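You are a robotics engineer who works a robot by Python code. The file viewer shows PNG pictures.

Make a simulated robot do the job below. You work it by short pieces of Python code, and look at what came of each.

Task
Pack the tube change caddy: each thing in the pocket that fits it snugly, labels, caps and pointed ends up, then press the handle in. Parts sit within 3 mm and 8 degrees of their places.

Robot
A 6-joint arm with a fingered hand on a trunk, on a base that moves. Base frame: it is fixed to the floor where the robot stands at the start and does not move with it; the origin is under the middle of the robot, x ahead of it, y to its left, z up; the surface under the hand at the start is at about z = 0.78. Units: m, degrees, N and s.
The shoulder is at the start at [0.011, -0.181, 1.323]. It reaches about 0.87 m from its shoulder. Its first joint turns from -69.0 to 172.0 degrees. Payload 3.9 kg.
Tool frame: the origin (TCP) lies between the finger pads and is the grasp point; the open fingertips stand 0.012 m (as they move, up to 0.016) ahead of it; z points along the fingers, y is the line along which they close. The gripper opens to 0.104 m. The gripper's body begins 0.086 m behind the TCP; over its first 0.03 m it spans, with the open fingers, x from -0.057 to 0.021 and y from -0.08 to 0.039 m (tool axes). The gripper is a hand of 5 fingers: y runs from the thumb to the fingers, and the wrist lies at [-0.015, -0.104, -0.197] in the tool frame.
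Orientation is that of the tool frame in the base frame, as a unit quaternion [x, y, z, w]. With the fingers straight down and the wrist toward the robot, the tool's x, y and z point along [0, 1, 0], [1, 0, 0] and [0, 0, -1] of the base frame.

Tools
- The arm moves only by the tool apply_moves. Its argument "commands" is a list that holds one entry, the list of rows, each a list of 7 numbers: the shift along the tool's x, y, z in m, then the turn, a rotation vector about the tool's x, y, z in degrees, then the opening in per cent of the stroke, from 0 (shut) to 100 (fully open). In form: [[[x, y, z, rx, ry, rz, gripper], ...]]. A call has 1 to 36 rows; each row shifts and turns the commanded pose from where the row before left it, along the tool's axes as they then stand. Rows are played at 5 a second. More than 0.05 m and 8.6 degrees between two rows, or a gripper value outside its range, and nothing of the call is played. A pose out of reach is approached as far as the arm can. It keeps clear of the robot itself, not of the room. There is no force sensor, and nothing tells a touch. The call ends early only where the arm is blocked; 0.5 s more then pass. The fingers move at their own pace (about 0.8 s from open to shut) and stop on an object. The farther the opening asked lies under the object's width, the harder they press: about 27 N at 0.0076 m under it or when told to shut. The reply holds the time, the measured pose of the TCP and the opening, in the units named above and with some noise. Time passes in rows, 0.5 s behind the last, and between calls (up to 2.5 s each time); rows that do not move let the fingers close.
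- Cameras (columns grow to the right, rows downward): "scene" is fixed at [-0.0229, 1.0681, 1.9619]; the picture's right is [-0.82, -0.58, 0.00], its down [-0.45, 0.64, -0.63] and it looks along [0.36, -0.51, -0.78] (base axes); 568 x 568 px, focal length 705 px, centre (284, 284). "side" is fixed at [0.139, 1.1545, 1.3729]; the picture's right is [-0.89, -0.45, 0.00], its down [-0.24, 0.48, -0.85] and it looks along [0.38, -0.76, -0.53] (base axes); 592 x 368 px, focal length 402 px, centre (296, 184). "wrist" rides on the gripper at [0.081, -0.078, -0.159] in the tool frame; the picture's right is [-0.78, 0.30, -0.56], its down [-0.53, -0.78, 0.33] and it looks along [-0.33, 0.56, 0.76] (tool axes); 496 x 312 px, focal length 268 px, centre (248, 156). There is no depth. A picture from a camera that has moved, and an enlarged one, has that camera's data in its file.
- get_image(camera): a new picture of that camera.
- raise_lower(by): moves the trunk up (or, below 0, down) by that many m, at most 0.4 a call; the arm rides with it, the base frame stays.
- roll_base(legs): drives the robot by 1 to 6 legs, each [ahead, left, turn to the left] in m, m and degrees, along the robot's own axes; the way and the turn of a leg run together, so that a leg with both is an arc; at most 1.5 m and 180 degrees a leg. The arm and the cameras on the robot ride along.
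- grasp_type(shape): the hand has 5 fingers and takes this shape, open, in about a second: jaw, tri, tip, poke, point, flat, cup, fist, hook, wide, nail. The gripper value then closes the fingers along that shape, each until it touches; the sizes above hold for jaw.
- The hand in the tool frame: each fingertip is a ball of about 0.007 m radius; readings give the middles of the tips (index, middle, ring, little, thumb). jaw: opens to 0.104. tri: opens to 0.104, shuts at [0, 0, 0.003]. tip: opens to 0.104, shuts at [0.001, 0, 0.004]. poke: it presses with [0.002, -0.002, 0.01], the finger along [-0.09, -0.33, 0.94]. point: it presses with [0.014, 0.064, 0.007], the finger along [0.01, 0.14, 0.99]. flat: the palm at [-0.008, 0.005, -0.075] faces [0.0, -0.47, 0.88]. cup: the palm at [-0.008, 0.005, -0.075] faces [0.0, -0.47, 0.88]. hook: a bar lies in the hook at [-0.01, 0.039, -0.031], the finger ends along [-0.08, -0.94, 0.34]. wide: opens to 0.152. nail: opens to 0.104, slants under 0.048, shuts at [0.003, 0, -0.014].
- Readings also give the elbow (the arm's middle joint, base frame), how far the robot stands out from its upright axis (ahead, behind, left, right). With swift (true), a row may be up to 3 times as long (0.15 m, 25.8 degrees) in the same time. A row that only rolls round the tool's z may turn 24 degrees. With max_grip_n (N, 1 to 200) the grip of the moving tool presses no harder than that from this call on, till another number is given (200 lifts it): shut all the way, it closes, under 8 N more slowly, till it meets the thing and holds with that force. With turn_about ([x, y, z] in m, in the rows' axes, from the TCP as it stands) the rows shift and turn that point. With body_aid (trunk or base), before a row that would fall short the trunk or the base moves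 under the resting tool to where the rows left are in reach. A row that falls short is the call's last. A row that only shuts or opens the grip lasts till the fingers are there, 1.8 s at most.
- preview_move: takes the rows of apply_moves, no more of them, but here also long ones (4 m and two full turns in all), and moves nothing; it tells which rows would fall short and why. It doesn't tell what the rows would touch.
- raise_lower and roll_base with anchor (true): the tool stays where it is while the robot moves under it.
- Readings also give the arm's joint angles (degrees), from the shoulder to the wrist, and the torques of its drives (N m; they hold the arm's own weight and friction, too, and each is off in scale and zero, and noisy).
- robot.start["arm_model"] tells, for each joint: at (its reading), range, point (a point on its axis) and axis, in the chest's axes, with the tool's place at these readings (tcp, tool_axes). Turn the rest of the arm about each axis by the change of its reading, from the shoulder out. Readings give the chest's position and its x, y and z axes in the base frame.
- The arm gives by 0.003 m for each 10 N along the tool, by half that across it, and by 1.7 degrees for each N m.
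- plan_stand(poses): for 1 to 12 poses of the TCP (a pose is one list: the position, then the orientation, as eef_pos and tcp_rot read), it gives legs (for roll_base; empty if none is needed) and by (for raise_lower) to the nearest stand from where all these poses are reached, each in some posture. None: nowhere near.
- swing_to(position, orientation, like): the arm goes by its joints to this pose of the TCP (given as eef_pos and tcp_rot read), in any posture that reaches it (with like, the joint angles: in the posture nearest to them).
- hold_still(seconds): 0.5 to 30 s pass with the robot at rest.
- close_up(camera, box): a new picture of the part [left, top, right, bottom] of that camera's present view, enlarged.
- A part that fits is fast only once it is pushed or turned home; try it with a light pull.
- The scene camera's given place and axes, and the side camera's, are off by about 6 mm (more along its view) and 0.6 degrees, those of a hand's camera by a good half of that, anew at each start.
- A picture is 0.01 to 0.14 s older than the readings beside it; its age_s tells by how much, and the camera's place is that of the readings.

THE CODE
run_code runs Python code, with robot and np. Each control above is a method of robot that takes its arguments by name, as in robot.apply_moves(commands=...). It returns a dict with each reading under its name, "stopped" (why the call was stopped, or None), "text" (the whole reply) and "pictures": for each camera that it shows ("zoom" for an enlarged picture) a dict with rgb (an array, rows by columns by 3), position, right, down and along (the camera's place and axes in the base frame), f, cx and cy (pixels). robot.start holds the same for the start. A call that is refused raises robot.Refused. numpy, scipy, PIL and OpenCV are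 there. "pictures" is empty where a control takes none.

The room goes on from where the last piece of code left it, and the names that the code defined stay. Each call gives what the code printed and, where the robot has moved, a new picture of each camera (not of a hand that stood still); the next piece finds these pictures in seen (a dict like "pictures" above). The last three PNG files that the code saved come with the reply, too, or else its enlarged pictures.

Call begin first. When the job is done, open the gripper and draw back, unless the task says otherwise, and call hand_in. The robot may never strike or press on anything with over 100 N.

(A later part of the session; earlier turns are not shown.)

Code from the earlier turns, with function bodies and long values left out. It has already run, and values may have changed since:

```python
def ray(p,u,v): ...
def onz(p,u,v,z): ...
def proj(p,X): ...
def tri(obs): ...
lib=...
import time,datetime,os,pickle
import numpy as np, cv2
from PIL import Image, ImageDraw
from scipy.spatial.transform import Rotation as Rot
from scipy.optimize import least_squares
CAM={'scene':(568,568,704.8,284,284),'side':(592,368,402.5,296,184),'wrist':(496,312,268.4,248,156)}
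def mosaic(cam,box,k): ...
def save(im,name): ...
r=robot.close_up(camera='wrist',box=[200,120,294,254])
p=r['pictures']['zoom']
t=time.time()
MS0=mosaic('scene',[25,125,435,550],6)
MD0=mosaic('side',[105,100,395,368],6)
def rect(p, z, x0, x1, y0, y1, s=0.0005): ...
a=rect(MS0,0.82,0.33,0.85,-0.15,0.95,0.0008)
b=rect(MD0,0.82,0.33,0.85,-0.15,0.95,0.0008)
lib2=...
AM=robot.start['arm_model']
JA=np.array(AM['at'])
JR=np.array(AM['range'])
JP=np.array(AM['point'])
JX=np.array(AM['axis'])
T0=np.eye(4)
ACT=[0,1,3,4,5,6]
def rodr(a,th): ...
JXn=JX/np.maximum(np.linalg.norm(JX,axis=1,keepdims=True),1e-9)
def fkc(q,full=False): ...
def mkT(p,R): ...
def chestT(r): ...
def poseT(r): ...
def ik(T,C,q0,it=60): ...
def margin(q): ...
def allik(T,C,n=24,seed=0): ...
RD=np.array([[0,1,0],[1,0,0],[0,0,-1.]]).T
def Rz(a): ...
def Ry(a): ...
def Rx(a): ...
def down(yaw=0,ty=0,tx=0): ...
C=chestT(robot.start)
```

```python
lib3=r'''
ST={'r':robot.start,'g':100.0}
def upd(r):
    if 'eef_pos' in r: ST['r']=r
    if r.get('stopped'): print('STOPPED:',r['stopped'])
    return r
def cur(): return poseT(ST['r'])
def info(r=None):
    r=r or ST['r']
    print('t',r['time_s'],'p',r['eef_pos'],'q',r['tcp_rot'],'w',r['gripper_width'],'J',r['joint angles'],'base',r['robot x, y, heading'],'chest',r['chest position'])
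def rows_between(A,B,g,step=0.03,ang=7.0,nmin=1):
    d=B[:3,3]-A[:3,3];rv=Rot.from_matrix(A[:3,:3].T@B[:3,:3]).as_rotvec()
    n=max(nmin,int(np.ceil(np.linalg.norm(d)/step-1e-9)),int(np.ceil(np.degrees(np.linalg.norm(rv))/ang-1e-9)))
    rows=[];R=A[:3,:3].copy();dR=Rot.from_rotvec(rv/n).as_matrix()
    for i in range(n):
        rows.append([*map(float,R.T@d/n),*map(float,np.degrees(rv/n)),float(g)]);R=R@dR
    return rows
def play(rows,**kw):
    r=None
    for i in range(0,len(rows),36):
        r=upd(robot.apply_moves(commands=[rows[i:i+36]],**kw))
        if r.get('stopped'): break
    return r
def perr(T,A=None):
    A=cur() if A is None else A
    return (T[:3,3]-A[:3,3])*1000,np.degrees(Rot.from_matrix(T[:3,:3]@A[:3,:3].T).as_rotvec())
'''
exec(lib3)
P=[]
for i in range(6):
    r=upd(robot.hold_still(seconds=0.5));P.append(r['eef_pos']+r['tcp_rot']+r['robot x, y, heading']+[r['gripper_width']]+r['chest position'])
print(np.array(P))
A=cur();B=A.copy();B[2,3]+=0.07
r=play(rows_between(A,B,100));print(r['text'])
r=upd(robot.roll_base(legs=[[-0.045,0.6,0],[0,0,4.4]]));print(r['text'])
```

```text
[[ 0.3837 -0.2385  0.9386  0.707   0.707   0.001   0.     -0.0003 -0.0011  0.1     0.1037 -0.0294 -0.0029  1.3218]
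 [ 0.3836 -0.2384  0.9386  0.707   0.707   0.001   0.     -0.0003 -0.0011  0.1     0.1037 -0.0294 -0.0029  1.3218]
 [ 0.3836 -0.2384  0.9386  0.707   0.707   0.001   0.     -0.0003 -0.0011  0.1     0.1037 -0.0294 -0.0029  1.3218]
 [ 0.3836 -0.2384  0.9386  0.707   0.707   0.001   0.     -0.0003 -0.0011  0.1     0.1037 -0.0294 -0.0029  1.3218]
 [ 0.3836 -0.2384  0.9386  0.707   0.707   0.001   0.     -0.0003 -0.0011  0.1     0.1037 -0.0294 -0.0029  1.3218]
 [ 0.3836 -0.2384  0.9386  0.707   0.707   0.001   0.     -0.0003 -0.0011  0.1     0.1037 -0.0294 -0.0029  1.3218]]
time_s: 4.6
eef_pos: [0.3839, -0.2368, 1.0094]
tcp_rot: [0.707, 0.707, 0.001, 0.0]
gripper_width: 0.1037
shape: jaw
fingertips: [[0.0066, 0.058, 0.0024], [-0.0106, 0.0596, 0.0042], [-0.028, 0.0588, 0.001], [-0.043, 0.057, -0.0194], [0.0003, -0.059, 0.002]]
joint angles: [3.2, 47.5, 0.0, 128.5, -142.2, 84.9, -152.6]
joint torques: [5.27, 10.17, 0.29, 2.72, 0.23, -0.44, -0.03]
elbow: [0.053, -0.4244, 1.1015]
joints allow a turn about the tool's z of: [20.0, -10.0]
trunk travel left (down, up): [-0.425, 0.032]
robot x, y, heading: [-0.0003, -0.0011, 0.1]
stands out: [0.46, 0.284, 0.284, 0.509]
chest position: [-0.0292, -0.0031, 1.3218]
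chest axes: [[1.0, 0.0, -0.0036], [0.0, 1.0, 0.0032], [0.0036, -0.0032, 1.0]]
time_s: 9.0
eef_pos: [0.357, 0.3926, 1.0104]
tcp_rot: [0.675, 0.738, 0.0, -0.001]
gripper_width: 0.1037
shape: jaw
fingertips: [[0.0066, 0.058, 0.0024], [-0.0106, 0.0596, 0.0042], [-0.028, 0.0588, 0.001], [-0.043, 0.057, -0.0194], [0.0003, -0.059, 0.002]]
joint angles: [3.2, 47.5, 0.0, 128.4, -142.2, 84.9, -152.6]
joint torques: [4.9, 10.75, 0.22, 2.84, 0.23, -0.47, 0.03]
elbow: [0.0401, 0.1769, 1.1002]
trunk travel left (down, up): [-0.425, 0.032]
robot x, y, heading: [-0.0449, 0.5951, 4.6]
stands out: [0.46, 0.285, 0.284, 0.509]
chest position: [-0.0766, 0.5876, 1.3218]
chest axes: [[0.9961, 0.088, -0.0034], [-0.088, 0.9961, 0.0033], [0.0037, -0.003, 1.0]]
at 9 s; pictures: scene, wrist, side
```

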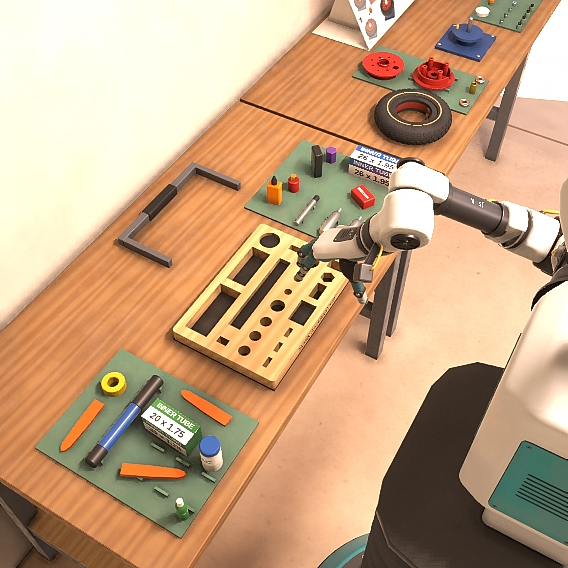

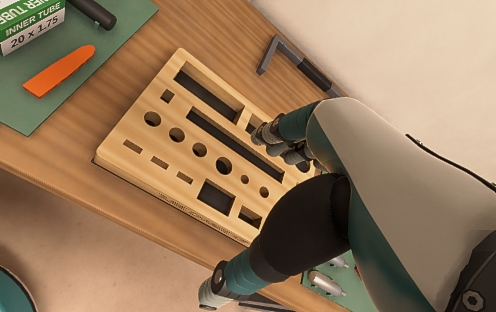

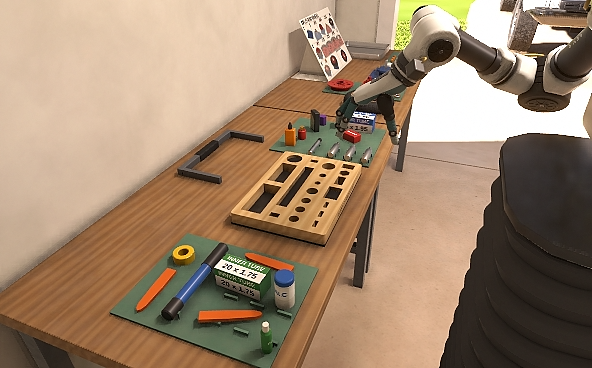

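```python
C=chestT(ST['r'])
T=mkT([0.46,0.34,1.03],down(4.4))
S=allik(T,C);print(S)
qB=[q for q in S if q[5]<0][0]
try:
    r=upd(robot.swing_to(position=T[:3,3].tolist(),orientation=Rot.from_matrix(T[:3,:3]).as_quat().tolist(),like=qB.tolist()));print(r['text'])
except robot.Refused as e: print('ref',e)
```

```text
[array([ 18.0437,  18.4958,   0.    , 117.3735,  17.1651, -96.9779,   8.9008]), array([-46.892 , 133.0598,   0.    , 116.2925,  11.8303, -22.9838, 122.7786]), array([  18.5956,   43.3198,    0.    ,  105.55  , -139.472 ,   83.0337, -168.7673])]
time_s: 15.6
eef_pos: [0.46, 0.3398, 1.0301]
tcp_rot: [0.68, 0.733, -0.001, 0.0]
gripper_width: 0.1037
shape: jaw
fingertips: [[0.0066, 0.058, 0.0024], [-0.0106, 0.0596, 0.0042], [-0.028, 0.0588, 0.001], [-0.043, 0.057, -0.0194], [0.0003, -0.059, 0.002]]
joint angles: [18.2, 18.0, 0.0, 117.7, 16.6, -97.5, 8.7]
joint torques: [7.38, 6.07, 0.05, 4.76, -0.68, 0.46, 0.01]
elbow: [0.1127, 0.3245, 1.0344]
trunk travel left (down, up): [-0.425, 0.032]
robot x, y, heading: [-0.0449, 0.595, 4.6]
stands out: [0.56, 0.285, 0.284, 0.362]
chest position: [-0.0743, 0.5885, 1.3218]
chest axes: [[0.9961, 0.0879, -0.0042], [-0.0879, 0.9961, 0.0027], [0.0044, -0.0023, 1.0]]
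at 16 s; pictures: scene, wrist, side
```

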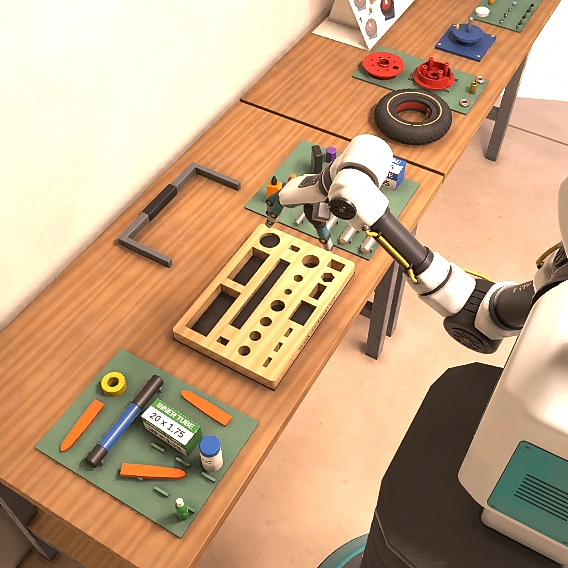

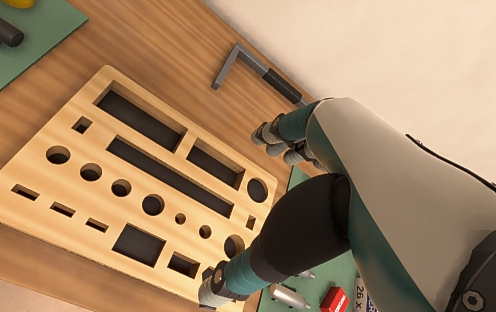

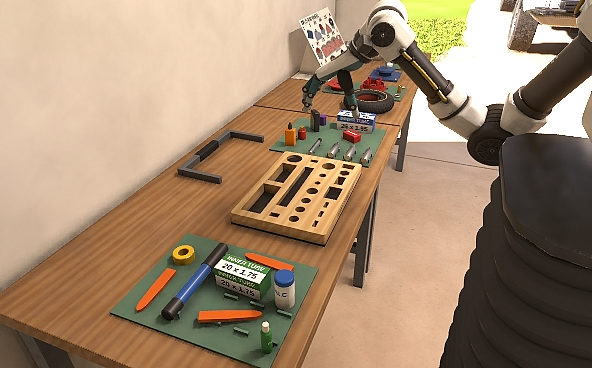

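```python
lib4=r'''
def checkpath(A,B,n=8,q=None,C=None):
    C=chestT(ST['r']) if C is None else C;q=np.array(ST['r']['joint angles']) if q is None else q
    rv=Rot.from_matrix(A[:3,:3].T@B[:3,:3]).as_rotvec();m=1e9;em=0
    for s in np.linspace(0,1,n+1)[1:]:
        T=mkT(A[:3,3]+(B[:3,3]-A[:3,3])*s,A[:3,:3]@Rot.from_rotvec(rv*s).as_matrix())
        q,e=ik(T,C,q);m=min(m,margin(q));em=max(em,e)
    return q,m,em
def goto(T,g=None,step=0.03,ang=7.0,fix=0,quiet=False,tail=0,**kw):
    if g is not None: ST['g']=float(g)
    A=ST['cmd'];q,m,e=checkpath(A,T)
    if e>2e-3 or m<1: raise RuntimeError(f'path not reachable q={np.round(q)} m={m:.1f} e={e:.4f}')
    rows=rows_between(A,T,ST['g'],step,ang)+[[0,0,0,0,0,0,ST['g']]]*tail
    r=play(rows,**kw);ST['cmd']=T.copy()
    if r.get('stopped'):
        ST['cmd']=cur();print(r['text']);raise RuntimeError('stopped')
    dp,dr=perr(T)
    if not quiet: print('err mm',np.round(dp,1),'deg',np.round(dr,2),'w',r['gripper_width'],'J',np.round(r['joint angles']).astype(int))
    return r
def wimg(box=None):
    r=robot.close_up(camera='wrist',box=box) if box else robot.get_image(camera='wrist')
    p=dict(r['pictures']['zoom' if box else 'wrist']);p['cam']='wrist';p['T']=cur();return p
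'''
exec(lib4)
ST['cmd']=T.copy()
CAL=[]
poses=[(0.46,0.34,1.03,4.4,0,0),(0.46,0.28,0.95,4.4,0,0),(0.52,0.22,0.95,4.4,0,0),(0.46,0.36,0.93,4.4,0,0),(0.54,0.30,0.95,-35,0,0),(0.58,0.38,0.95,-70,0,0),
 (0.50,0.25,0.97,-30,0,20),(0.46,0.27,0.95,40,0,0),(0.44,0.32,0.95,75,0,0),(0.48,0.27,0.95,4.4,25,0),(0.48,0.32,0.95,4.4,-20,0),(0.52,0.28,0.95,4.4,0,20)]
t=time.time()
for x,y,z,a,b,c in poses:
    try:
        r=goto(mkT([x,y,z],down(a,b,c)),tail=2)
    except RuntimeError as e: print(e);continue
    p=wimg();CAL.append(p)
print(time.time()-t, r['pictures'].keys())
ims=[p['rgb'] for p in CAL]
while len(ims)%3: ims.append(np.zeros_like(ims[0]))
save(np.vstack([np.hstack(ims[i:i+3]) for i in range(0,len(ims),3)]),'cal')
```

```text
err mm [0.1 0.2 0. ] deg [ 0.08 -0.08  0.1 ] w 0.1037 J [ 18  18   0 118  17 -98   9]
err mm [1.4 2.  1.4] deg [-0.08 -0.08  0.03] w 0.1037 J [  8  30   0 109  26 -78  10]
err mm [-1.2 -1.3  0.1] deg [-0.08 -0.08  0.03] w 0.1037 J [ 20  32   0  90  31 -73   1]
err mm [0.5 0.5 0.2] deg [0.  0.  0.1] w 0.1037 J [ 10  10   0 109   9 -81   4]
err mm [-0.9 -0.7 -1.9] deg [-0.21  0.15 -0.13] w 0.1037 J [ 27   7   0  85 -16 -82  36]
err mm [-0.4  1.7  0.3] deg [ 0.02 -0.11  0.19] w 0.1037 J [ 44  -6   0  53 -41 -89  77]
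err mm [ 0.1 -1.2  0.9] deg [-0.08 -0.03 -0.2 ] w 0.1037 J [  33   21    0   83   10 -101   29]
err mm [0.7 1.3 0.8] deg [-0.42  0.19  0.05] w 0.1037 J [ 12  41   0 101  60 -76 -27]
err mm [0.4 1.  0.7] deg [-0.11  0.01  0.06] w 0.1037 J [ 21  34   0  95  69 -97 -58]
err mm [ 0.1  0.5 -0.1] deg [-0.34  0.13  0.03] w 0.1037 J [ 10  43   0  96  63 -64  11]
err mm [-0.9  0.6  0.4] deg [-0.37 -0.07 -0.11] w 0.1037 J [ 14   5   0 104 -12 -80  -8]
err mm [1.  0.3 0.1] deg [-0.04 -0.3  -0.12] w 0.1037 J [ 36  18   0  76  17 -96  -4]
17.521782636642456 dict_keys([])
at 37 s; pictures: scene, wrist, side, cal.png
```

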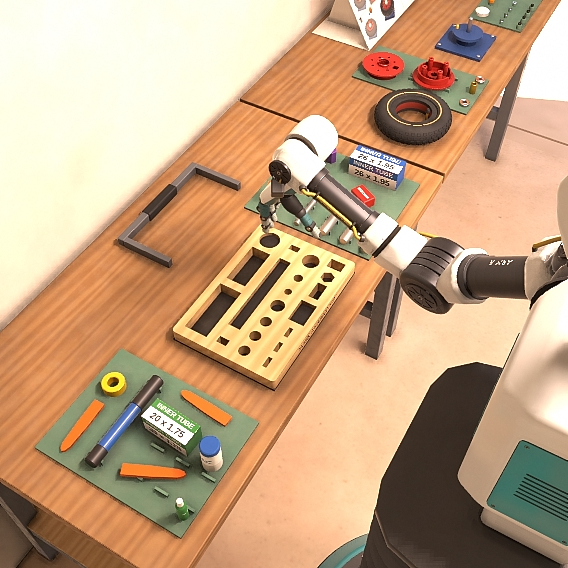

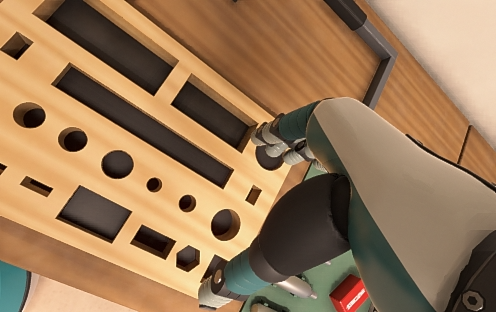

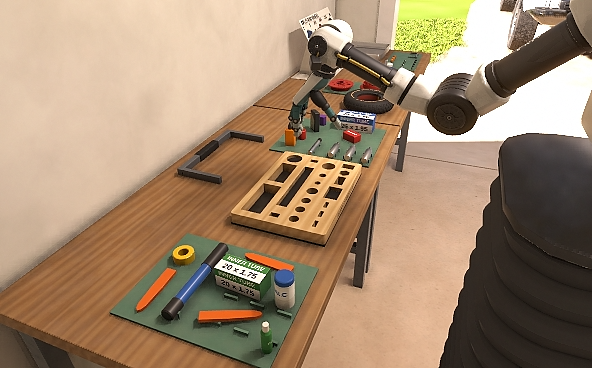

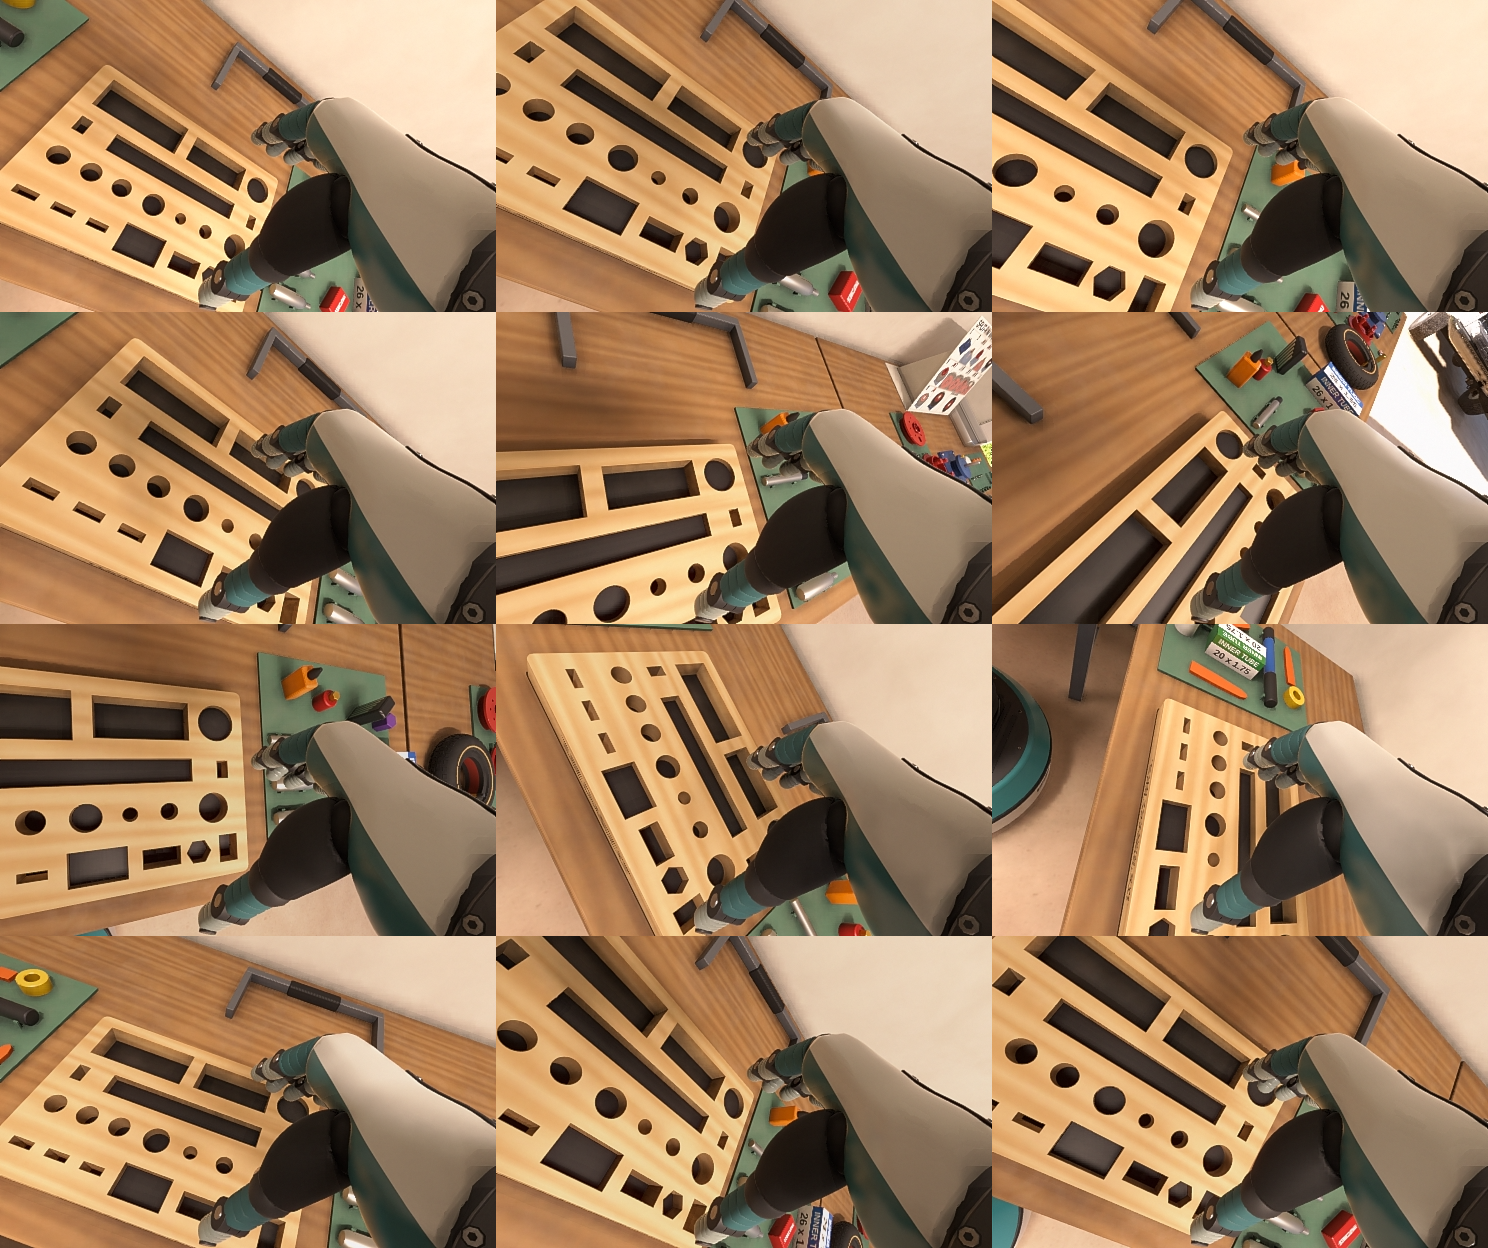

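```python
pickle.dump(CAL,open('cal.pkl','wb'))
s=0.00025;x0,x1,y0,y1=0.37,0.68,0.14,0.56
a=rect(MS0,0.813,x0,x1,y0,y1,s)
g=a[...,1].astype(np.uint8)
m=(g>205).astype(np.uint8)
n,lab,st,cen=cv2.connectedComponentsWithStats(m);top=(lab==1+np.argmax(st[1:,4])).astype(np.uint8)
cs,h=cv2.findContours(top,cv2.RETR_CCOMP,cv2.CHAIN_APPROX_NONE)
out=a.copy();RAW=[]
for c,hh in zip(cs,h[0]):
    if cv2.contourArea(c)<500: continue
    c=c[:,0].astype(float);W=np.stack([x1-(c[:,1]+.5)*s,y1-(c[:,0]+.5)*s],-1)
    (cx,cy),(w,h_),an=cv2.minAreaRect((W*1000).astype(np.float32))
    RAW.append(W);print(len(RAW)-1,hh[3],np.round([cx,cy,w,h_,an],1),round(cv2.contourArea((W*1000).astype(np.float32))/(w*h_),2))
    cv2.polylines(out,[c.astype(np.int32)],True,(255,0,0),1);cv2.putText(out,str(len(RAW)-1),tuple(c.mean(0).astype(int).tolist()),0,1.2,(0,255,255),2)
save(cv2.resize(out,None,fx=.6,fy=.6,interpolation=cv2.INTER_AREA),'t')
```

```text
0 -1 [520.8 358.1 237.7 342.3   4.8] 0.99
1 0 [425.1 489.1   9.9  25.1   4.7] 0.96
2 0 [428.5 448.9   9.9  25.1   4.8] 0.96
3 0 [431.8 408.8   9.9  25.1   4.8] 0.96
4 0 [441.9 288.6  23.   43.3   4.8] 0.98
5 0 [436.5 352.7  37.1  57.5   4.8] 0.98
6 0 [445.5 245.6  30.9  27.2  35.3] 0.75
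7 0 [448.6 207.5  35.1  25.3   4.9] 0.97
8 0 [477.3 493.6  24.8  24.7  40.6] 0.78
9 0 [480.6 453.5  24.9  24.6  45. ] 0.79
10 0 [484.  413.4  24.9  24.6  45. ] 0.78
11 0 [491.4 325.1  16.5  17.    0. ] 0.78
12 0 [487.9 367.2  30.5  30.8   0. ] 0.79
13 0 [494.9 283.1  20.5  21.    0. ] 0.78
14 0 [499.4 229.   38.5  38.8   0. ] 0.79
15 0 [525.3 499.8  23.6  15.8   4.8] 0.97
16 0 [537.  359.5  29.1 204.2   4.7] 0.99
17 0 [548.7 219.2  23.5  15.7   4.9] 0.96
18 0 [589.1 449.8  53.2 129.    4.7] 0.99
19 0 [600.2 316.6  47.2 103.6   4.8] 0.99
20 0 [607.5 230.5  46.8  46.8   0. ] 0.78
at 37 s; pictures: t.png
```

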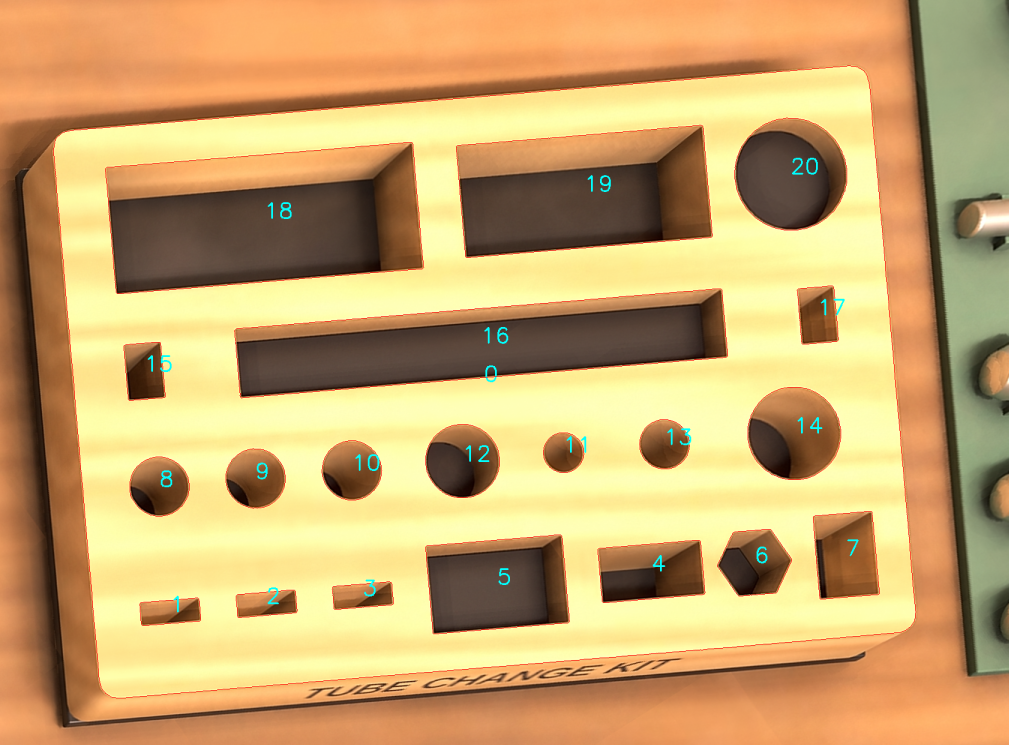

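```python
lib5=r'''
from scipy.ndimage import map_coordinates, gaussian_filter
def camT(p): return mkT(p['position'],Rot.from_matrix(np.array([p['right'],p['down'],p['along']]).T).as_matrix())
def dT(v): return mkT(v[:3],Rot.from_rotvec(v[3:6]).as_matrix())
def withT(p,T):
    q=dict(p);q['position']=T[:3,3];q['right']=T[:3,0];q['down']=T[:3,1];q['along']=T[:3,2];return q
def tf(T,X): return np.asarray(X)@T[:3,:3].T+T[:3,3]
def outline(kind,cx,cy,a,b=None,ds=0.002):
    P=[];N=[]
    if kind=='c':
        n=max(16,int(np.pi*a/ds));t=np.arange(n)*2*np.pi/n;N=np.c_[np.cos(t),np.sin(t)];P=N*a/2
    else:
        if kind=='r': V=np.array([[a/2,-b/2],[a/2,b/2],[-a/2,b/2],[-a/2,-b/2]])
        else:
            t=np.radians(30+60*np.arange(6));V=np.c_[np.cos(t),np.sin(t)]*a/np.sqrt(3)
        for i in range(len(V)):
            u,v=V[i],V[(i+1)%len(V)];L=np.linalg.norm(v-u);d=(v-u)/L
            for s in np.linspace(0.002,L-0.002,max(2,int((L-0.004)/ds)+1)): P.append(u+d*s);N.append([d[1],-d[0]])
    P=np.array(P)+[cx,cy];N=np.array(N)
    return np.c_[P,np.zeros(len(P))],np.c_[N,np.zeros(len(P))]
def edge_search(p,X,N,rng,chan=None,sign=1,thr=6,sig=0.7,mask=None):
    # X world points, N world outward normals; finds the edge along the picture normal
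    uv=proj(p,X);tan=np.cross([0,0,1.],N);t2=proj(p,X+tan*1e-4)-uv;t2/=np.linalg.norm(t2,axis=1,keepdims=True)
    n2=np.c_[t2[:,1],-t2[:,0]];n2*=np.sign(np.sum(n2*(proj(p,X+N*1e-4)-uv),1))[:,None]
    if '_g' not in p: p['_g']=gaussian_filter((p['rgb'][...,1].astype(np.float32)+p['rgb'][...,0])/2,sig)
    G=p['_g'];H,W=G.shape;ss=np.arange(-rng-1,rng+1.01,0.25)
    Q=uv[:,None]+n2[:,None]*ss[None,:,None]
    I=map_coordinates(G,[Q[...,1]-.5,Q[...,0]-.5],order=1,mode='nearest')
    D=sign*(I[:,6:]-I[:,:-6]);sm=ss[3:-3];k=D.argmax(1);ar=np.arange(len(k));pk=D[ar,k]
    w=np.clip(D-0.5*pk[:,None],0,None)*(np.abs(sm[None]-sm[k][:,None])<1.6);off=(w*sm).sum(1)/np.maximum(w.sum(1),1e-6)
    ok=(pk>thr)&(k>0)&(k<D.shape[1]-1)&(uv[:,0]>3)&(uv[:,0]<W-3)&(uv[:,1]>3)&(uv[:,1]<H-3)&((X-p['position'])@p['along']>0.03)
    if mask is not None: ok&=mask[np.clip(uv[:,1].astype(int),0,H-1),np.clip(uv[:,0].astype(int),0,W-1)]
    return uv+n2*off[:,None],n2,ok
'''
exec(lib5)
names={1:'lev1',2:'lev2',3:'lev3',4:'multi',5:'patch',6:'hex',7:'oil',8:'co1',9:'co2',10:'co3',11:'gauge',12:'infl',13:'glue',14:'talc',15:'hL',16:'pump',17:'hR',18:'tube26',19:'tube20',20:'tape'}
K0=mkT([0.5208,0.3581,0.813],Rz(4.78));PK={}
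for i,nm in names.items():
    L=tf(np.linalg.inv(K0),np.c_[RAW[i],np.full(len(RAW[i]),0.813)])[:,:2]
    lo,hi=np.percentile(L,0.5,0),np.percentile(L,99.5,0);c=(lo+hi)/2;d=hi-lo-0.00025
    PK[nm]=['c',*c,d.mean(),None] if i in(8,9,10,11,12,13,14,20) else (['h',*c,d[0],None] if i==6 else ['r',*c,*d])
def model():
    PP=[outline(*v) for v in PK.values()]
    return np.vstack([a for a,b in PP]),np.vstack([b for a,b in PP]),np.concatenate([[k]*len(a) for k,(a,b) in enumerate(PP)])
MP,MN,MI=model()
wm=np.ones((312,496),np.uint8)
cv2.fillPoly(wm,[np.array([[243,135],[262,112],[320,90],[370,95],[496,170],[496,312],[190,312],[192,280],[225,250],[270,195],[295,172],[262,162]])],0);wm=wm>0
def fit_view(p,K,rngs,mask=None):
    v=np.zeros(6);T0_=camT(p);X=tf(K,MP);N=MN@K[:3,:3].T
    for rng in rngs:
        q=withT(p,T0_@dT(v));e,n2,ok=edge_search(q,X,N,rng,mask=mask,thr=12);p['_g']=q['_g']
        f=lambda v:np.r_[np.sum((proj(withT(p,T0_@dT(v)),X[ok])-e[ok])*n2[ok],1),v[:3]*20,v[3:]*10]
        s=least_squares(f,v,loss='cauchy',f_scale=max(0.3,rng/5));v=s.x
    return v,(e,n2,ok),np.median(np.abs(s.fun[:-6]))
OBS=[]
for p in CAL:
    v,o,res=fit_view(p,K0,[9,7,5,3,2,1.5],wm);OBS.append((p,o));print(np.round(v[:3]*1000,1),np.round(np.degrees(v[3:]),2),o[2].sum(),round(res,3))
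for p in (MS0,MD0):
    v,o,res=fit_view(p,K0,[22,16,10,5,3,3]);OBS.append((p,o));print(np.round(v[:3]*1000,1),np.round(np.degrees(v[3:]),2),o[2].sum(),round(res,3))
```

```text
[-8.1  8.9 -1.3] [0.39 0.28 0.05] 1131 0.261
[-7.   7.5 -0.2] [ 0.27  0.21 -0.  ] 1130 0.269
[-4.6  7.1 -0.4] [ 0.35 -0.06 -0.05] 860 0.294
[-7.7  5.7 -1.2] [ 0.21  0.07 -0.13] 842 0.244
[-1.9 12.3  0.9] [ 0.56 -0.4   0.4 ] 659 0.23
[-0.7  6.9  1.6] [-0.59  0.09 -0.55] 550 0.214
[-6.5 11.   1.9] [ 0.39  0.15 -0.06] 989 0.327
[-8.8  0.9  1.3] [ 0.2   0.33 -0.12] 1087 0.25
[-3.1 -4.9  2.9] [-0.36 -0.04 -0.07] 556 0.247
[-7.5  8.9  1.8] [ 0.47  0.18 -0.07] 986 0.251
[-6.4  4.  -2.2] [ 0.12  0.2  -0.12] 1100 0.25
[-10.    6.8   1.9] [0.46 0.47 0.03] 1036 0.257
[ 1.3  0.4 -2.2] [ 0.02 -0.05  0.01] 1282 0.512
[  0.    1.4 -10.3] [ 0.21 -0.08  0.45] 1284 0.329
at 37 s; pictures: none, as the robot has not moved
```

```python
def unpack(x):
    K=mkT(K0[:3,3]+x[:3],Rz(4.78+x[3]));return K,1+x[4],x[5:11],x[11:17],x[17:23]
def res_all(x,split=False):
    K,sc,vw,vs,vd=unpack(x);X=tf(K,MP*sc);R=[]
    for p,(e,n2,ok) in OBS:
        v={'wrist':vw,'scene':vs,'side':vd}[p['cam']]
        w=1 if p['cam']=='wrist' else 0.4
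        bias=x[23] if p['cam']=='wrist' else x[24]
        R.append(w*(np.sum((proj(withT(p,camT(p)@dT(v)),X[ok])-e[ok])*n2[ok],1)+bias))
    return R if split else np.concatenate(R)
s=least_squares(res_all,np.zeros(25),loss='cauchy',f_scale=0.5,x_scale='jac');x=s.x
K,sc,vw,vs,vd=unpack(x);print(K[:3,3],4.78+x[3],sc,x[23:])
for v in(vw,vs,vd):print(np.round(v[:3]*1000,2),np.round(np.degrees(v[3:]),3))
print([round(float(np.median(np.abs(r))),2) for r in res_all(x,True)])
# per-view leftovers, as shift of the caddy in the base frame
X=tf(K,MP*sc)
for p,(e,n2,ok) in OBS[:-2]:
    q=withT(p,camT(p)@dT(vw))
    f=lambda d:np.sum((proj(q,X[ok]+d)-e[ok])*n2[ok],1)+x[23]
    ss=least_squares(f,np.zeros(3),loss='cauchy',f_scale=.3);print(np.round(ss.x*1000,2),np.median(np.abs(ss.fun)).round(2))
```

```text
[0.5257 0.3517 0.8156] 4.669685416733605 0.9952113741410363 [-0.3666 -0.514 ]
[0.06 1.98 4.3 ] [-0.321  0.161 -0.22 ]
[-2.08 -7.38  9.94] [0.016 0.065 0.082]
[-3.6  -4.95  1.75] [0.214 0.041 0.491]
[0.53, 0.44, 0.35, 0.23, 0.57, 0.26, 0.22, 0.33, 0.34, 0.36, 0.2, 0.24, 0.06, 0.04]
[0.74 0.64 0.26] 0.1
[ 0.6   0.98 -0.33] 0.13
[ 0.5   0.82 -1.06] 0.13
[ 0.8  -0.5  -0.88] 0.09
[-0.82  0.21  1.24] 0.13
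[0.26 1.25 0.49] 0.06
[-0.04 -0.39  0.71] 0.13
[ 0.62 -0.72 -0.87] 0.13
[ 0.16  0.76 -1.41] 0.15
[-0.33  0.12 -0.65] 0.15
[-0.17  0.04 -0.04] 0.11
[-0.22 -0.31  1.15] 0.12
at 37 s; pictures: none, as the robot has not moved
```

```python
KT=K.copy();DC={'wrist':dT(vw),'scene':dT(vs),'side':dT(vd)}
for k,v in PK.items():
    v[1]*=sc;v[2]*=sc;v[3]*=sc
    if v[4] is not None:v[4]*=sc
    print(k,v[0],np.round([a*1000 for a in v[1:] if a is not None],1))
MP,MN,MI=model()
def calib(p):
    if p.get('cal'): return p
    q=withT(p,camT(p)@DC[p['cam']]);q['cal']=True;return q
S1=calib(MS0);D1=calib(MD0)
def t2(nm,a,b,part):
    a=(a[0]+500,a[1]) if part=='a' else (a[0],a[1]+1100)
    X,e=tri([(S1,*a),(D1,*b)]);print(nm,np.round(X*1000,1),e[0],e[1]);return X
for nm,a,b in[('t26',(1503,121),(1417,59)),('t26',(1788,222),(1625,82)),('t26',(1736,294),(1607,113)),('t26',(1449,191),(1393,86)),('t26b',(1441,292),(1392,178)),('t26b',(1722,394),(1602,203)),
 ('pa',(1526,358),(1478,176)),('pa',(1601,437),(1535,205)),('pa',(1533,475),(1496,222)),('pa',(1455,390),(1427,190)),('hex',(1337,149),(1307,92)),('multi',(1250,152),(1260,67)),('infl',(1112,300),(1181,158)),('oil',(994,307),(1110,133)),
 ('g0',(1127,592),(1227,316)),('g1',(1252,432),(1291,237)),('c0',(1284,650),(1352,330)),('c0n',(1390,505),(1400,257)),('c1',(1408,700),(1450,346)),('c1n',(1511,553),(1495,272)),('c2',(1533,752),(1553,364)),('c2n',(1635,603),(1591,288)),
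 ('hRleg',(793,343),(954,215)),('hRleg',(780,358),(945,221)),('hRlegb',(781,397),(946,257)),('hLleg',(382,803),(699,457)),('hLleg',(364,822),(687,466)),('hLlegb',(366,860),(689,506)),('hcorn',(505,222),(733,178)),('hcorn',(55,676),(433,413)),('mat',(812,492),(985,295)),('mat',(1563,808),(1581,400)),('mat',(1871,353),(1690,178))]: t2(nm,a,b,'a')
for nm,a,b in[('t20',(795,541),(729,922)),('t20',(1054,710),(994,1010)),('t20',(960,822),(925,1100)),('t20',(699,647),(655,1003)),('t20b',(975,887),(931,1204)),('tape',(529,442),(471,913)),('talc',(1107,820),(1075,1057)),('glue',(926,1153),(963,1345)),
 ('pump0',(392,930),(372,1295)),('A',(419,548),(374,1009)),('A',(476,575),(428,1022)),('Atip',(215,838),(187,1250)),('Atip',(240,855),(213,1263)),('B',(587,930),(567,1267)),('B',(572,991),(560,1318)),('Btip',(963,990),(942,1278)),('C',(1241,650),(1134,996)),('C',(1200,700),(1115,1025)),('Ctip',(945,492),(847,920)),('mat',(56,831),(26,1274)),('mat',(577,241),(494,800)),('mat',(1405,681),(1281,1012))]: t2(nm,a,b,'b')
```

```text
lev1 r [-84.1 137.8   9.6  24.7]
lev2 r [-84.1  97.7   9.6  24.7]
lev3 r [-84.   57.7   9.6  24.7]
multi r [-84.  -62.4  22.7  42.8]
patch r [-84.    1.6  36.7  56.9]
hex h [ -83.9 -105.3   26.7]
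oil r [ -84.1 -143.4   34.6   24.9]
co1 c [-31.9 137.9  24.5]
co2 c [-31.9  98.   24.5]
co3 c [-31.9  57.9  24.5]
gauge c [-31.9 -30.2  16.5]
infl c [-31.9  11.8  30.4]
glue c [-31.9 -72.2  20.4]
talc c [ -31.9 -126.2   38.4]
hL r [ 16.2 140.1  23.2  15.4]
pump r [ 16.2   0.1  28.7 202.8]
hR r [  16.2 -140.1   23.1   15.3]
tube26 r [ 75.4  85.3  52.7 128. ]
tube20 r [ 75.3 -47.8  46.7 102.7]
tape c [  75.3 -133.7   46.4]
t26 [ 603.9 -133.7  840.3] [-0.1 -0. ] [0. 0.]
t26 [ 479.3 -142.6  843.9] [-1.3 -0.7] [0.9 0.4]
t26 [475.4 -94.5 843.8] [-0.9 -0.5] [0.6 0.3]
t26 [598.7 -82.7 842.7] [-1.5 -0.7] [1.1 0.4]
t26b [600.3 -89.6 782.4] [1.4 0.8] [-1.1 -0.4]
t26b [474.9 -98.2 787.5] [1.1 0.7] [-0.8 -0.3]
pa [534.  -43.8 815.7] [4.8 2.7] [-3.6 -1.4]
pa [491.8 -25.6 812.9] [-1.2 -0.7] [0.9 0.4]
pa [501.7   9.7 815.6] [-2.1 -1.2] [1.6 0.6]
pa [550.1 -12.6 815.9] [-1.1 -0.6] [0.8 0.3]
hex [659.6 -98.6 822.8] [0.5 0.2] [-0.3 -0.1]
multi [665.4 -41.2 858.2] [0.8 0.4] [-0.6 -0.2]
infl [679.   34.5 829.6] [0.5 0.2] [-0.4 -0.1]
oil [690.7  96.8 866.5] [0.3 0.1] [-0.2 -0.1]
g0 [605.  131.9 793.2] [-1.1 -0.5] [0.9 0.3]
g1 [612.1  33.7 794.8] [0.9 0.5] [-0.7 -0.2]
c0 [537.5 126.4 797.7] [-0.8 -0.4] [0.6 0.2]
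c0n [544.7  40.9 799.7] [-0.5 -0.3] [0.4 0.2]
c1 [486.3 121.  797.6] [-1.1 -0.7] [0.9 0.4]
c1n [492.8  36.3 799.9] [0.2 0.1] [-0.2 -0.1]
c2 [434.4 116.5 797.6] [0.6 0.4] [-0.5 -0.2]
c2n [441.4  31.2 799.3] [-0.1 -0.1] [0.1 0. ]
hRleg [785.5 103.4 802.5] [-0.4 -0.2] [0.3 0.1]
hRleg [784.4 114.1 803.4] [-1.7 -0.6] [1.3 0.4]
hRlegb [785.8 113.2 780.8] [-1.3 -0.5] [0.9 0.3]
hLleg [761.8 380.  800.8] [-1.1 -0.3] [0.9 0.2]
hLleg [759.8 391.8 802.8] [-1.3 -0.4] [1.  0.2]
hLlegb [761.3 392.6 781.2] [-0.3 -0.1] [0.3 0.1]
hcorn [926.1 113.3 801.6] [-1.2 -0.4] [0.9 0.2]
hcorn [900.4 403.1 802.2] [0.2 0. ] [-0.1 -0. ]
mat [739.4 152.2 785.5] [0.7 0.3] [-0.5 -0.2]
mat [416.4 123.2 784.8] [0.1 0. ] [-0.1 -0. ]
mat [ 438.2 -153.4  787.5] [-0. -0.] [0. 0.]
t20 [542.4 668.1 831.6] [-1.2 -0.4] [1.1 0.3]
t20 [441.6 667.2 833.2] [-0.6 -0.3] [0.6 0.2]
t20 [441.1 710.7 833.7] [-1.1 -0.5] [1.1 0.4]
t20 [540.7 712.  833.4] [-0.3 -0.1] [0.3 0.1]
t20b [442.9 709.4 786. ] [-0.5 -0.2] [0.5 0.2]
tape [647.3 680.2 804.8] [0.4 0.1] [-0.4 -0.1]
talc [398.9 692.4 853.8] [-0.1 -0.1] [0.1 0. ]
glue [378.7 795.2 849.9] [0.6 0.3] [-0.7 -0.3]
pump0 [568.6 821.5 798.3] [0.1 0. ] [-0.1 -0. ]
A [655.1 724.2 793.6] [0.4 0.1] [-0.4 -0.1]
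A [634.  721.  793.6] [-0.2 -0. ] [0.2 0. ]
Atip [635.8 829.7 792.4] [-0.2 -0. ] [0.2 0. ]
Atip [626.8 828.8 790.2] [0.1 0. ] [-0.1 -0. ]
B [520.9 789.4 801.2] [-0.5 -0.1] [0.5 0.1]
B [511.  805.7 801.6] [0.3 0.1] [-0.3 -0.1]
Btip [421.9 738.2 793.2] [0.4 0.2] [-0.4 -0.2]
C [423.7 604.4 793. ] [-0.3 -0.2] [0.3 0.1]
C [419.2 628.6 802.8] [1.4 0.8] [-1.4 -0.6]
Ctip [534.3 613.8 792.2] [0.5 0.2] [-0.4 -0.1]
mat [681.3 853.7 783.6] [0.7 0. ] [-0.8  0. ]
mat [699.5 608.3 785. ] [0.4 0.1] [-0.4 -0.1]
mat [379.3 579.8 783. ] [0.3 0.2] [-0.3 -0.1]
at 37 s; pictures: none, as the robot has not moved
```

```python
def zoom(cam,X,size):
    W,H,f,cx,cy=CAM[cam]
    if cam=='wrist': T=cur()@WC;p=withT(dict(f=f,cx=cx,cy=cy),T)
    else: p=calib(dict(robot.start['pictures'][cam],cam=cam))
    u,v=proj(p,X);d=(np.array(X)-p['position'])@p['along']
    h=max(size*f/d,H/6);w=h*W/H;h=min(h,H);w=min(w,W)
    l=int(round(np.clip(u-w/2,0,W-w)));t=int(round(np.clip(v-h/2,0,H-h)))
    r=robot.close_up(camera=cam,box=[l,t,min(W,l+int(np.ceil(w))),min(H,t+int(np.ceil(h)))]);q=dict(r['pictures']['zoom']);q['cam']=cam;q['T']=cur()
    return calib(q)
WC0=np.mean([np.linalg.inv(p['T'])@camT(p) for p in CAL],0);WC0[:3,:3]=Rot.from_matrix(WC0[:3,:3]).as_matrix();WC=WC0@DC['wrist'];print(WC0)
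def grip(g,n=None):
    ST['g']=float(g);kw={} if n is None else dict(max_grip_n=n)
    r=play([[0,0,0,0,0,0,float(g)]],**kw);print('w',r['gripper_width'],np.round(np.array(r['fingertips'])*1000,1).tolist());return r
def shape(s):
    r=upd(robot.grasp_type(shape=s));ST['g']=100.;return r
def toolplane(p,T,axis=0,off=0,rng=(-0.07,0.07,-0.10,0.03),s=0.0003):
    a=np.arange(rng[0],rng[1],s);b=np.arange(rng[2],rng[3],s);A,B=np.meshgrid(a,b)
    P=np.stack([np.full_like(A,off),A,B],-1) if axis==0 else np.stack([A,np.full_like(A,off),B],-1)
    uv=proj(p,tf(T,P))-.5;im=cv2.remap(p['rgb'],uv[...,0].astype(np.float32),uv[...,1].astype(np.float32),cv2.INTER_CUBIC)
    for v in np.arange(-0.2,0.2,0.01):
        i=int(round((v-rng[0])/s));j=int(round((v-rng[2])/s));c=(0,255,255) if abs(v)<1e-6 else (255,255,255)
        if 0<=i<im.shape[1]: im[::4,i]=c
        if 0<=j<im.shape[0]: im[j,::4]=c
    return im
P=np.array([0.50,0.45,1.0]);xd=D1['position']-P;xd/=np.linalg.norm(xd);yd=np.cross([0,0,-1.],xd);yd/=np.linalg.norm(yd);R=np.array([xd,yd,np.cross(xd,yd)]).T
goto(mkT(P,R))
ims=[]
for sh,gs in(('jaw',[55,22]),('tri',[22]),('tip',[22]),('nail',[40,22])):
    shape(sh)
    for g in gs:
        print(sh,g);grip(g);p=zoom('side',tf(cur(),[0,0,-0.035]),0.14);ims.append(toolplane(p,cur()))
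save(np.vstack([np.hstack(ims[:3]),np.hstack(ims[3:])]),'t')
```

```text
[[-0.7756 -0.5354 -0.3343  0.0808]
 [ 0.2965 -0.7767  0.5558 -0.0783]
 [-0.5572  0.3319  0.7611 -0.1583]
 [ 0.      0.      0.      1.    ]]
err mm [ 3.   0.1 -2.4] deg [-0.16 -0.42  0.04] w 0.1037 J [ 27  16   0  98  49 -92   0]
jaw 55
w 0.0563 [[5.7, 34.8, 4.3], [-11.0, 36.1, 3.3], [-26.6, 36.5, 0.0], [-41.8, 37.8, -12.2], [-0.3, -35.3, 3.4]]
jaw 22
w 0.0214 [[6.1, 14.7, 3.6], [-10.9, 17.7, 4.0], [-26.7, 18.9, 0.1], [-43.1, 20.7, -11.4], [1.0, -14.8, 2.3]]
tri 22
w 0.0221 [[7.4, 17.6, 4.4], [-9.0, 17.8, 4.3], [-24.8, -7.6, -55.0], [-36.4, -7.8, -62.0], [0.5, -19.3, 2.9]]
tip 22
w 0.0234 [[0.0, 17.0, 3.8], [-9.1, -3.7, -47.7], [-24.8, -7.6, -55.0], [-36.4, -7.8, -62.0], [0.1, -18.8, 2.8]]
nail 40
w 0.0412 [[1.2, 27.7, -14.8], [-9.1, -3.7, -47.7], [-24.8, -7.6, -55.0], [-36.4, -7.8, -62.0], [1.0, -29.1, -15.0]]
nail 22
w 0.0225 [[3.2, 18.3, -14.1], [-9.1, -3.7, -47.7], [-24.8, -7.6, -55.0], [-36.9, -8.6, -60.7], [2.2, -18.4, -15.0]]
at 52 s; pictures: scene, wrist, side, t.png
```

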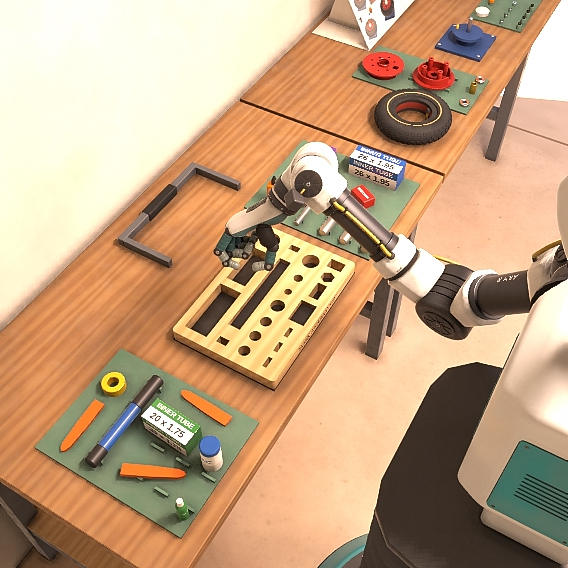

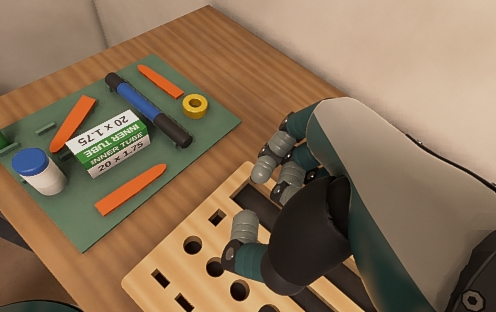

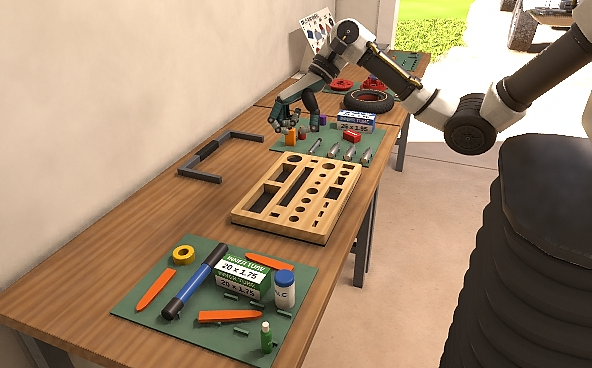

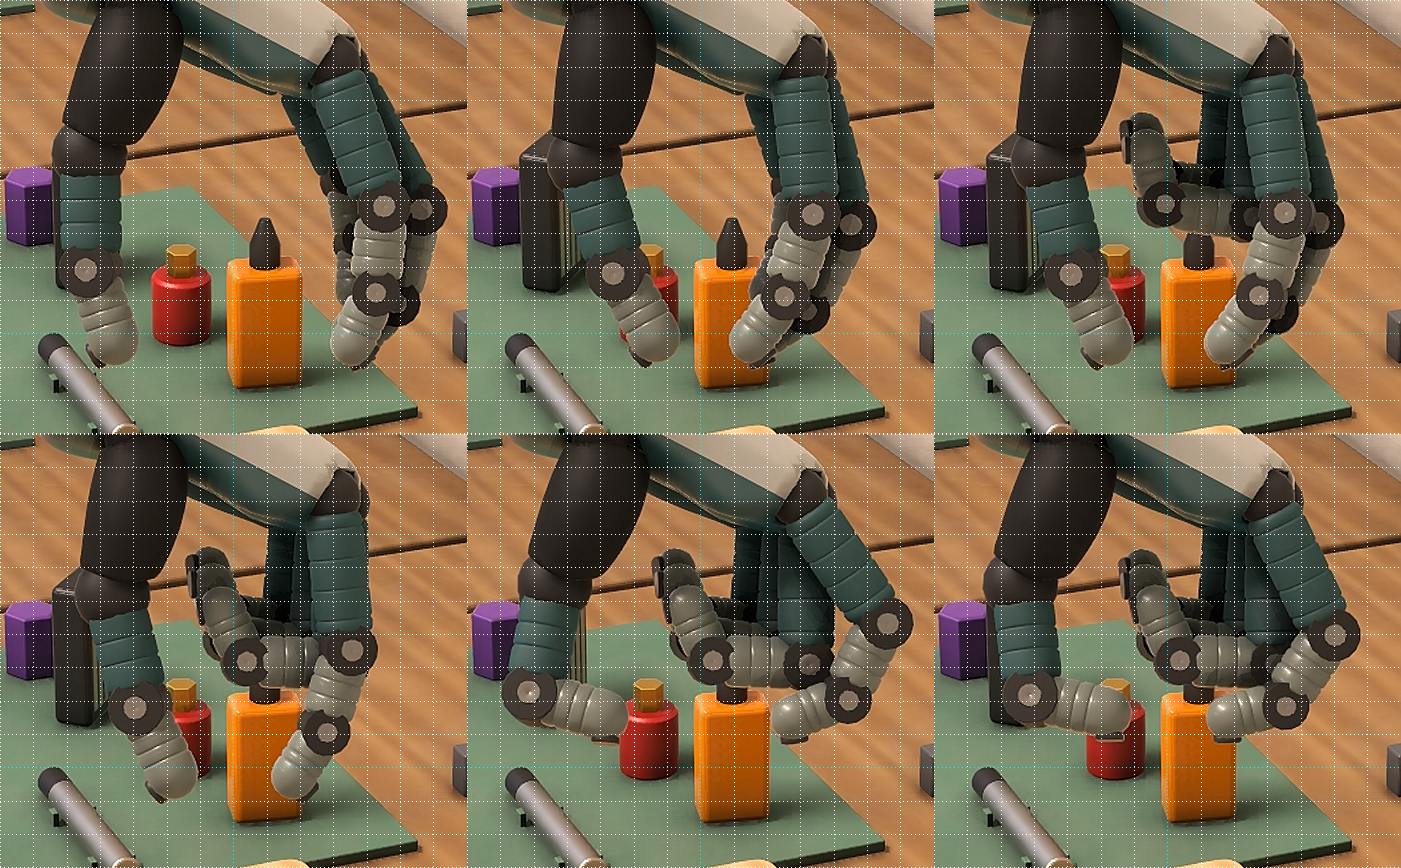

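```python
shape('tri');grip(24)
p=zoom('side',tf(cur(),[0,-0.04,-0.11]),0.34);big1=toolplane(p,cur(),0,0.0,(-0.20,0.08,-0.28,0.03),0.0005)
P=np.array([0.52,0.40,0.98]);yd=P-D1['position'];yd/=np.linalg.norm(yd);xd=np.cross(yd,[0,0,-1.]);xd/=np.linalg.norm(xd);R=np.array([xd,yd,np.cross(xd,yd)]).T
goto(mkT(P,R))
p=zoom('side',tf(cur(),[0,-0.04,-0.11]),0.34);big2=toolplane(p,cur(),1,-0.07,(-0.10,0.14,-0.28,0.03),0.0005)
ims=[]
for sh in('tri','tip','jaw'):
    shape(sh);grip(24);p=zoom('side',tf(cur(),[-0.015,0,-0.035]),0.14);ims.append(toolplane(p,cur(),1,0,(-0.07,0.04,-0.10,0.03)))
save(np.hstack([big1,big2]),'t');save(np.hstack(ims),'t2')
```

```text
w 0.0248 [[8.4, 18.7, 4.1], [-9.6, 19.5, 3.6], [-24.8, -7.6, -55.0], [-35.6, -7.9, -61.6], [-0.2, -19.3, 3.3]]
err mm [ 0.7  0.9 -0.8] deg [-0.16 -0.05  0.13] w 0.0238 J [  40    0    0   76  -12 -111   64]
w 0.0257 [[8.9, 19.1, 4.8], [-9.3, 18.8, 3.6], [-24.8, -7.6, -55.0], [-37.5, -8.0, -62.1], [0.1, -19.3, 3.0]]
w 0.0248 [[-0.1, 20.3, 4.1], [-8.6, -3.9, -47.8], [-25.1, -6.8, -55.9], [-36.7, -7.8, -62.0], [0.4, -20.3, 3.6]]
w 0.0256 [[7.0, 19.4, 3.6], [-11.3, 19.8, 5.0], [-27.0, 20.0, 0.0], [-42.5, 21.9, -12.4], [0.4, -19.1, 1.6]]
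at 67 s; pictures: scene, wrist, side, t.png, t2.png
```

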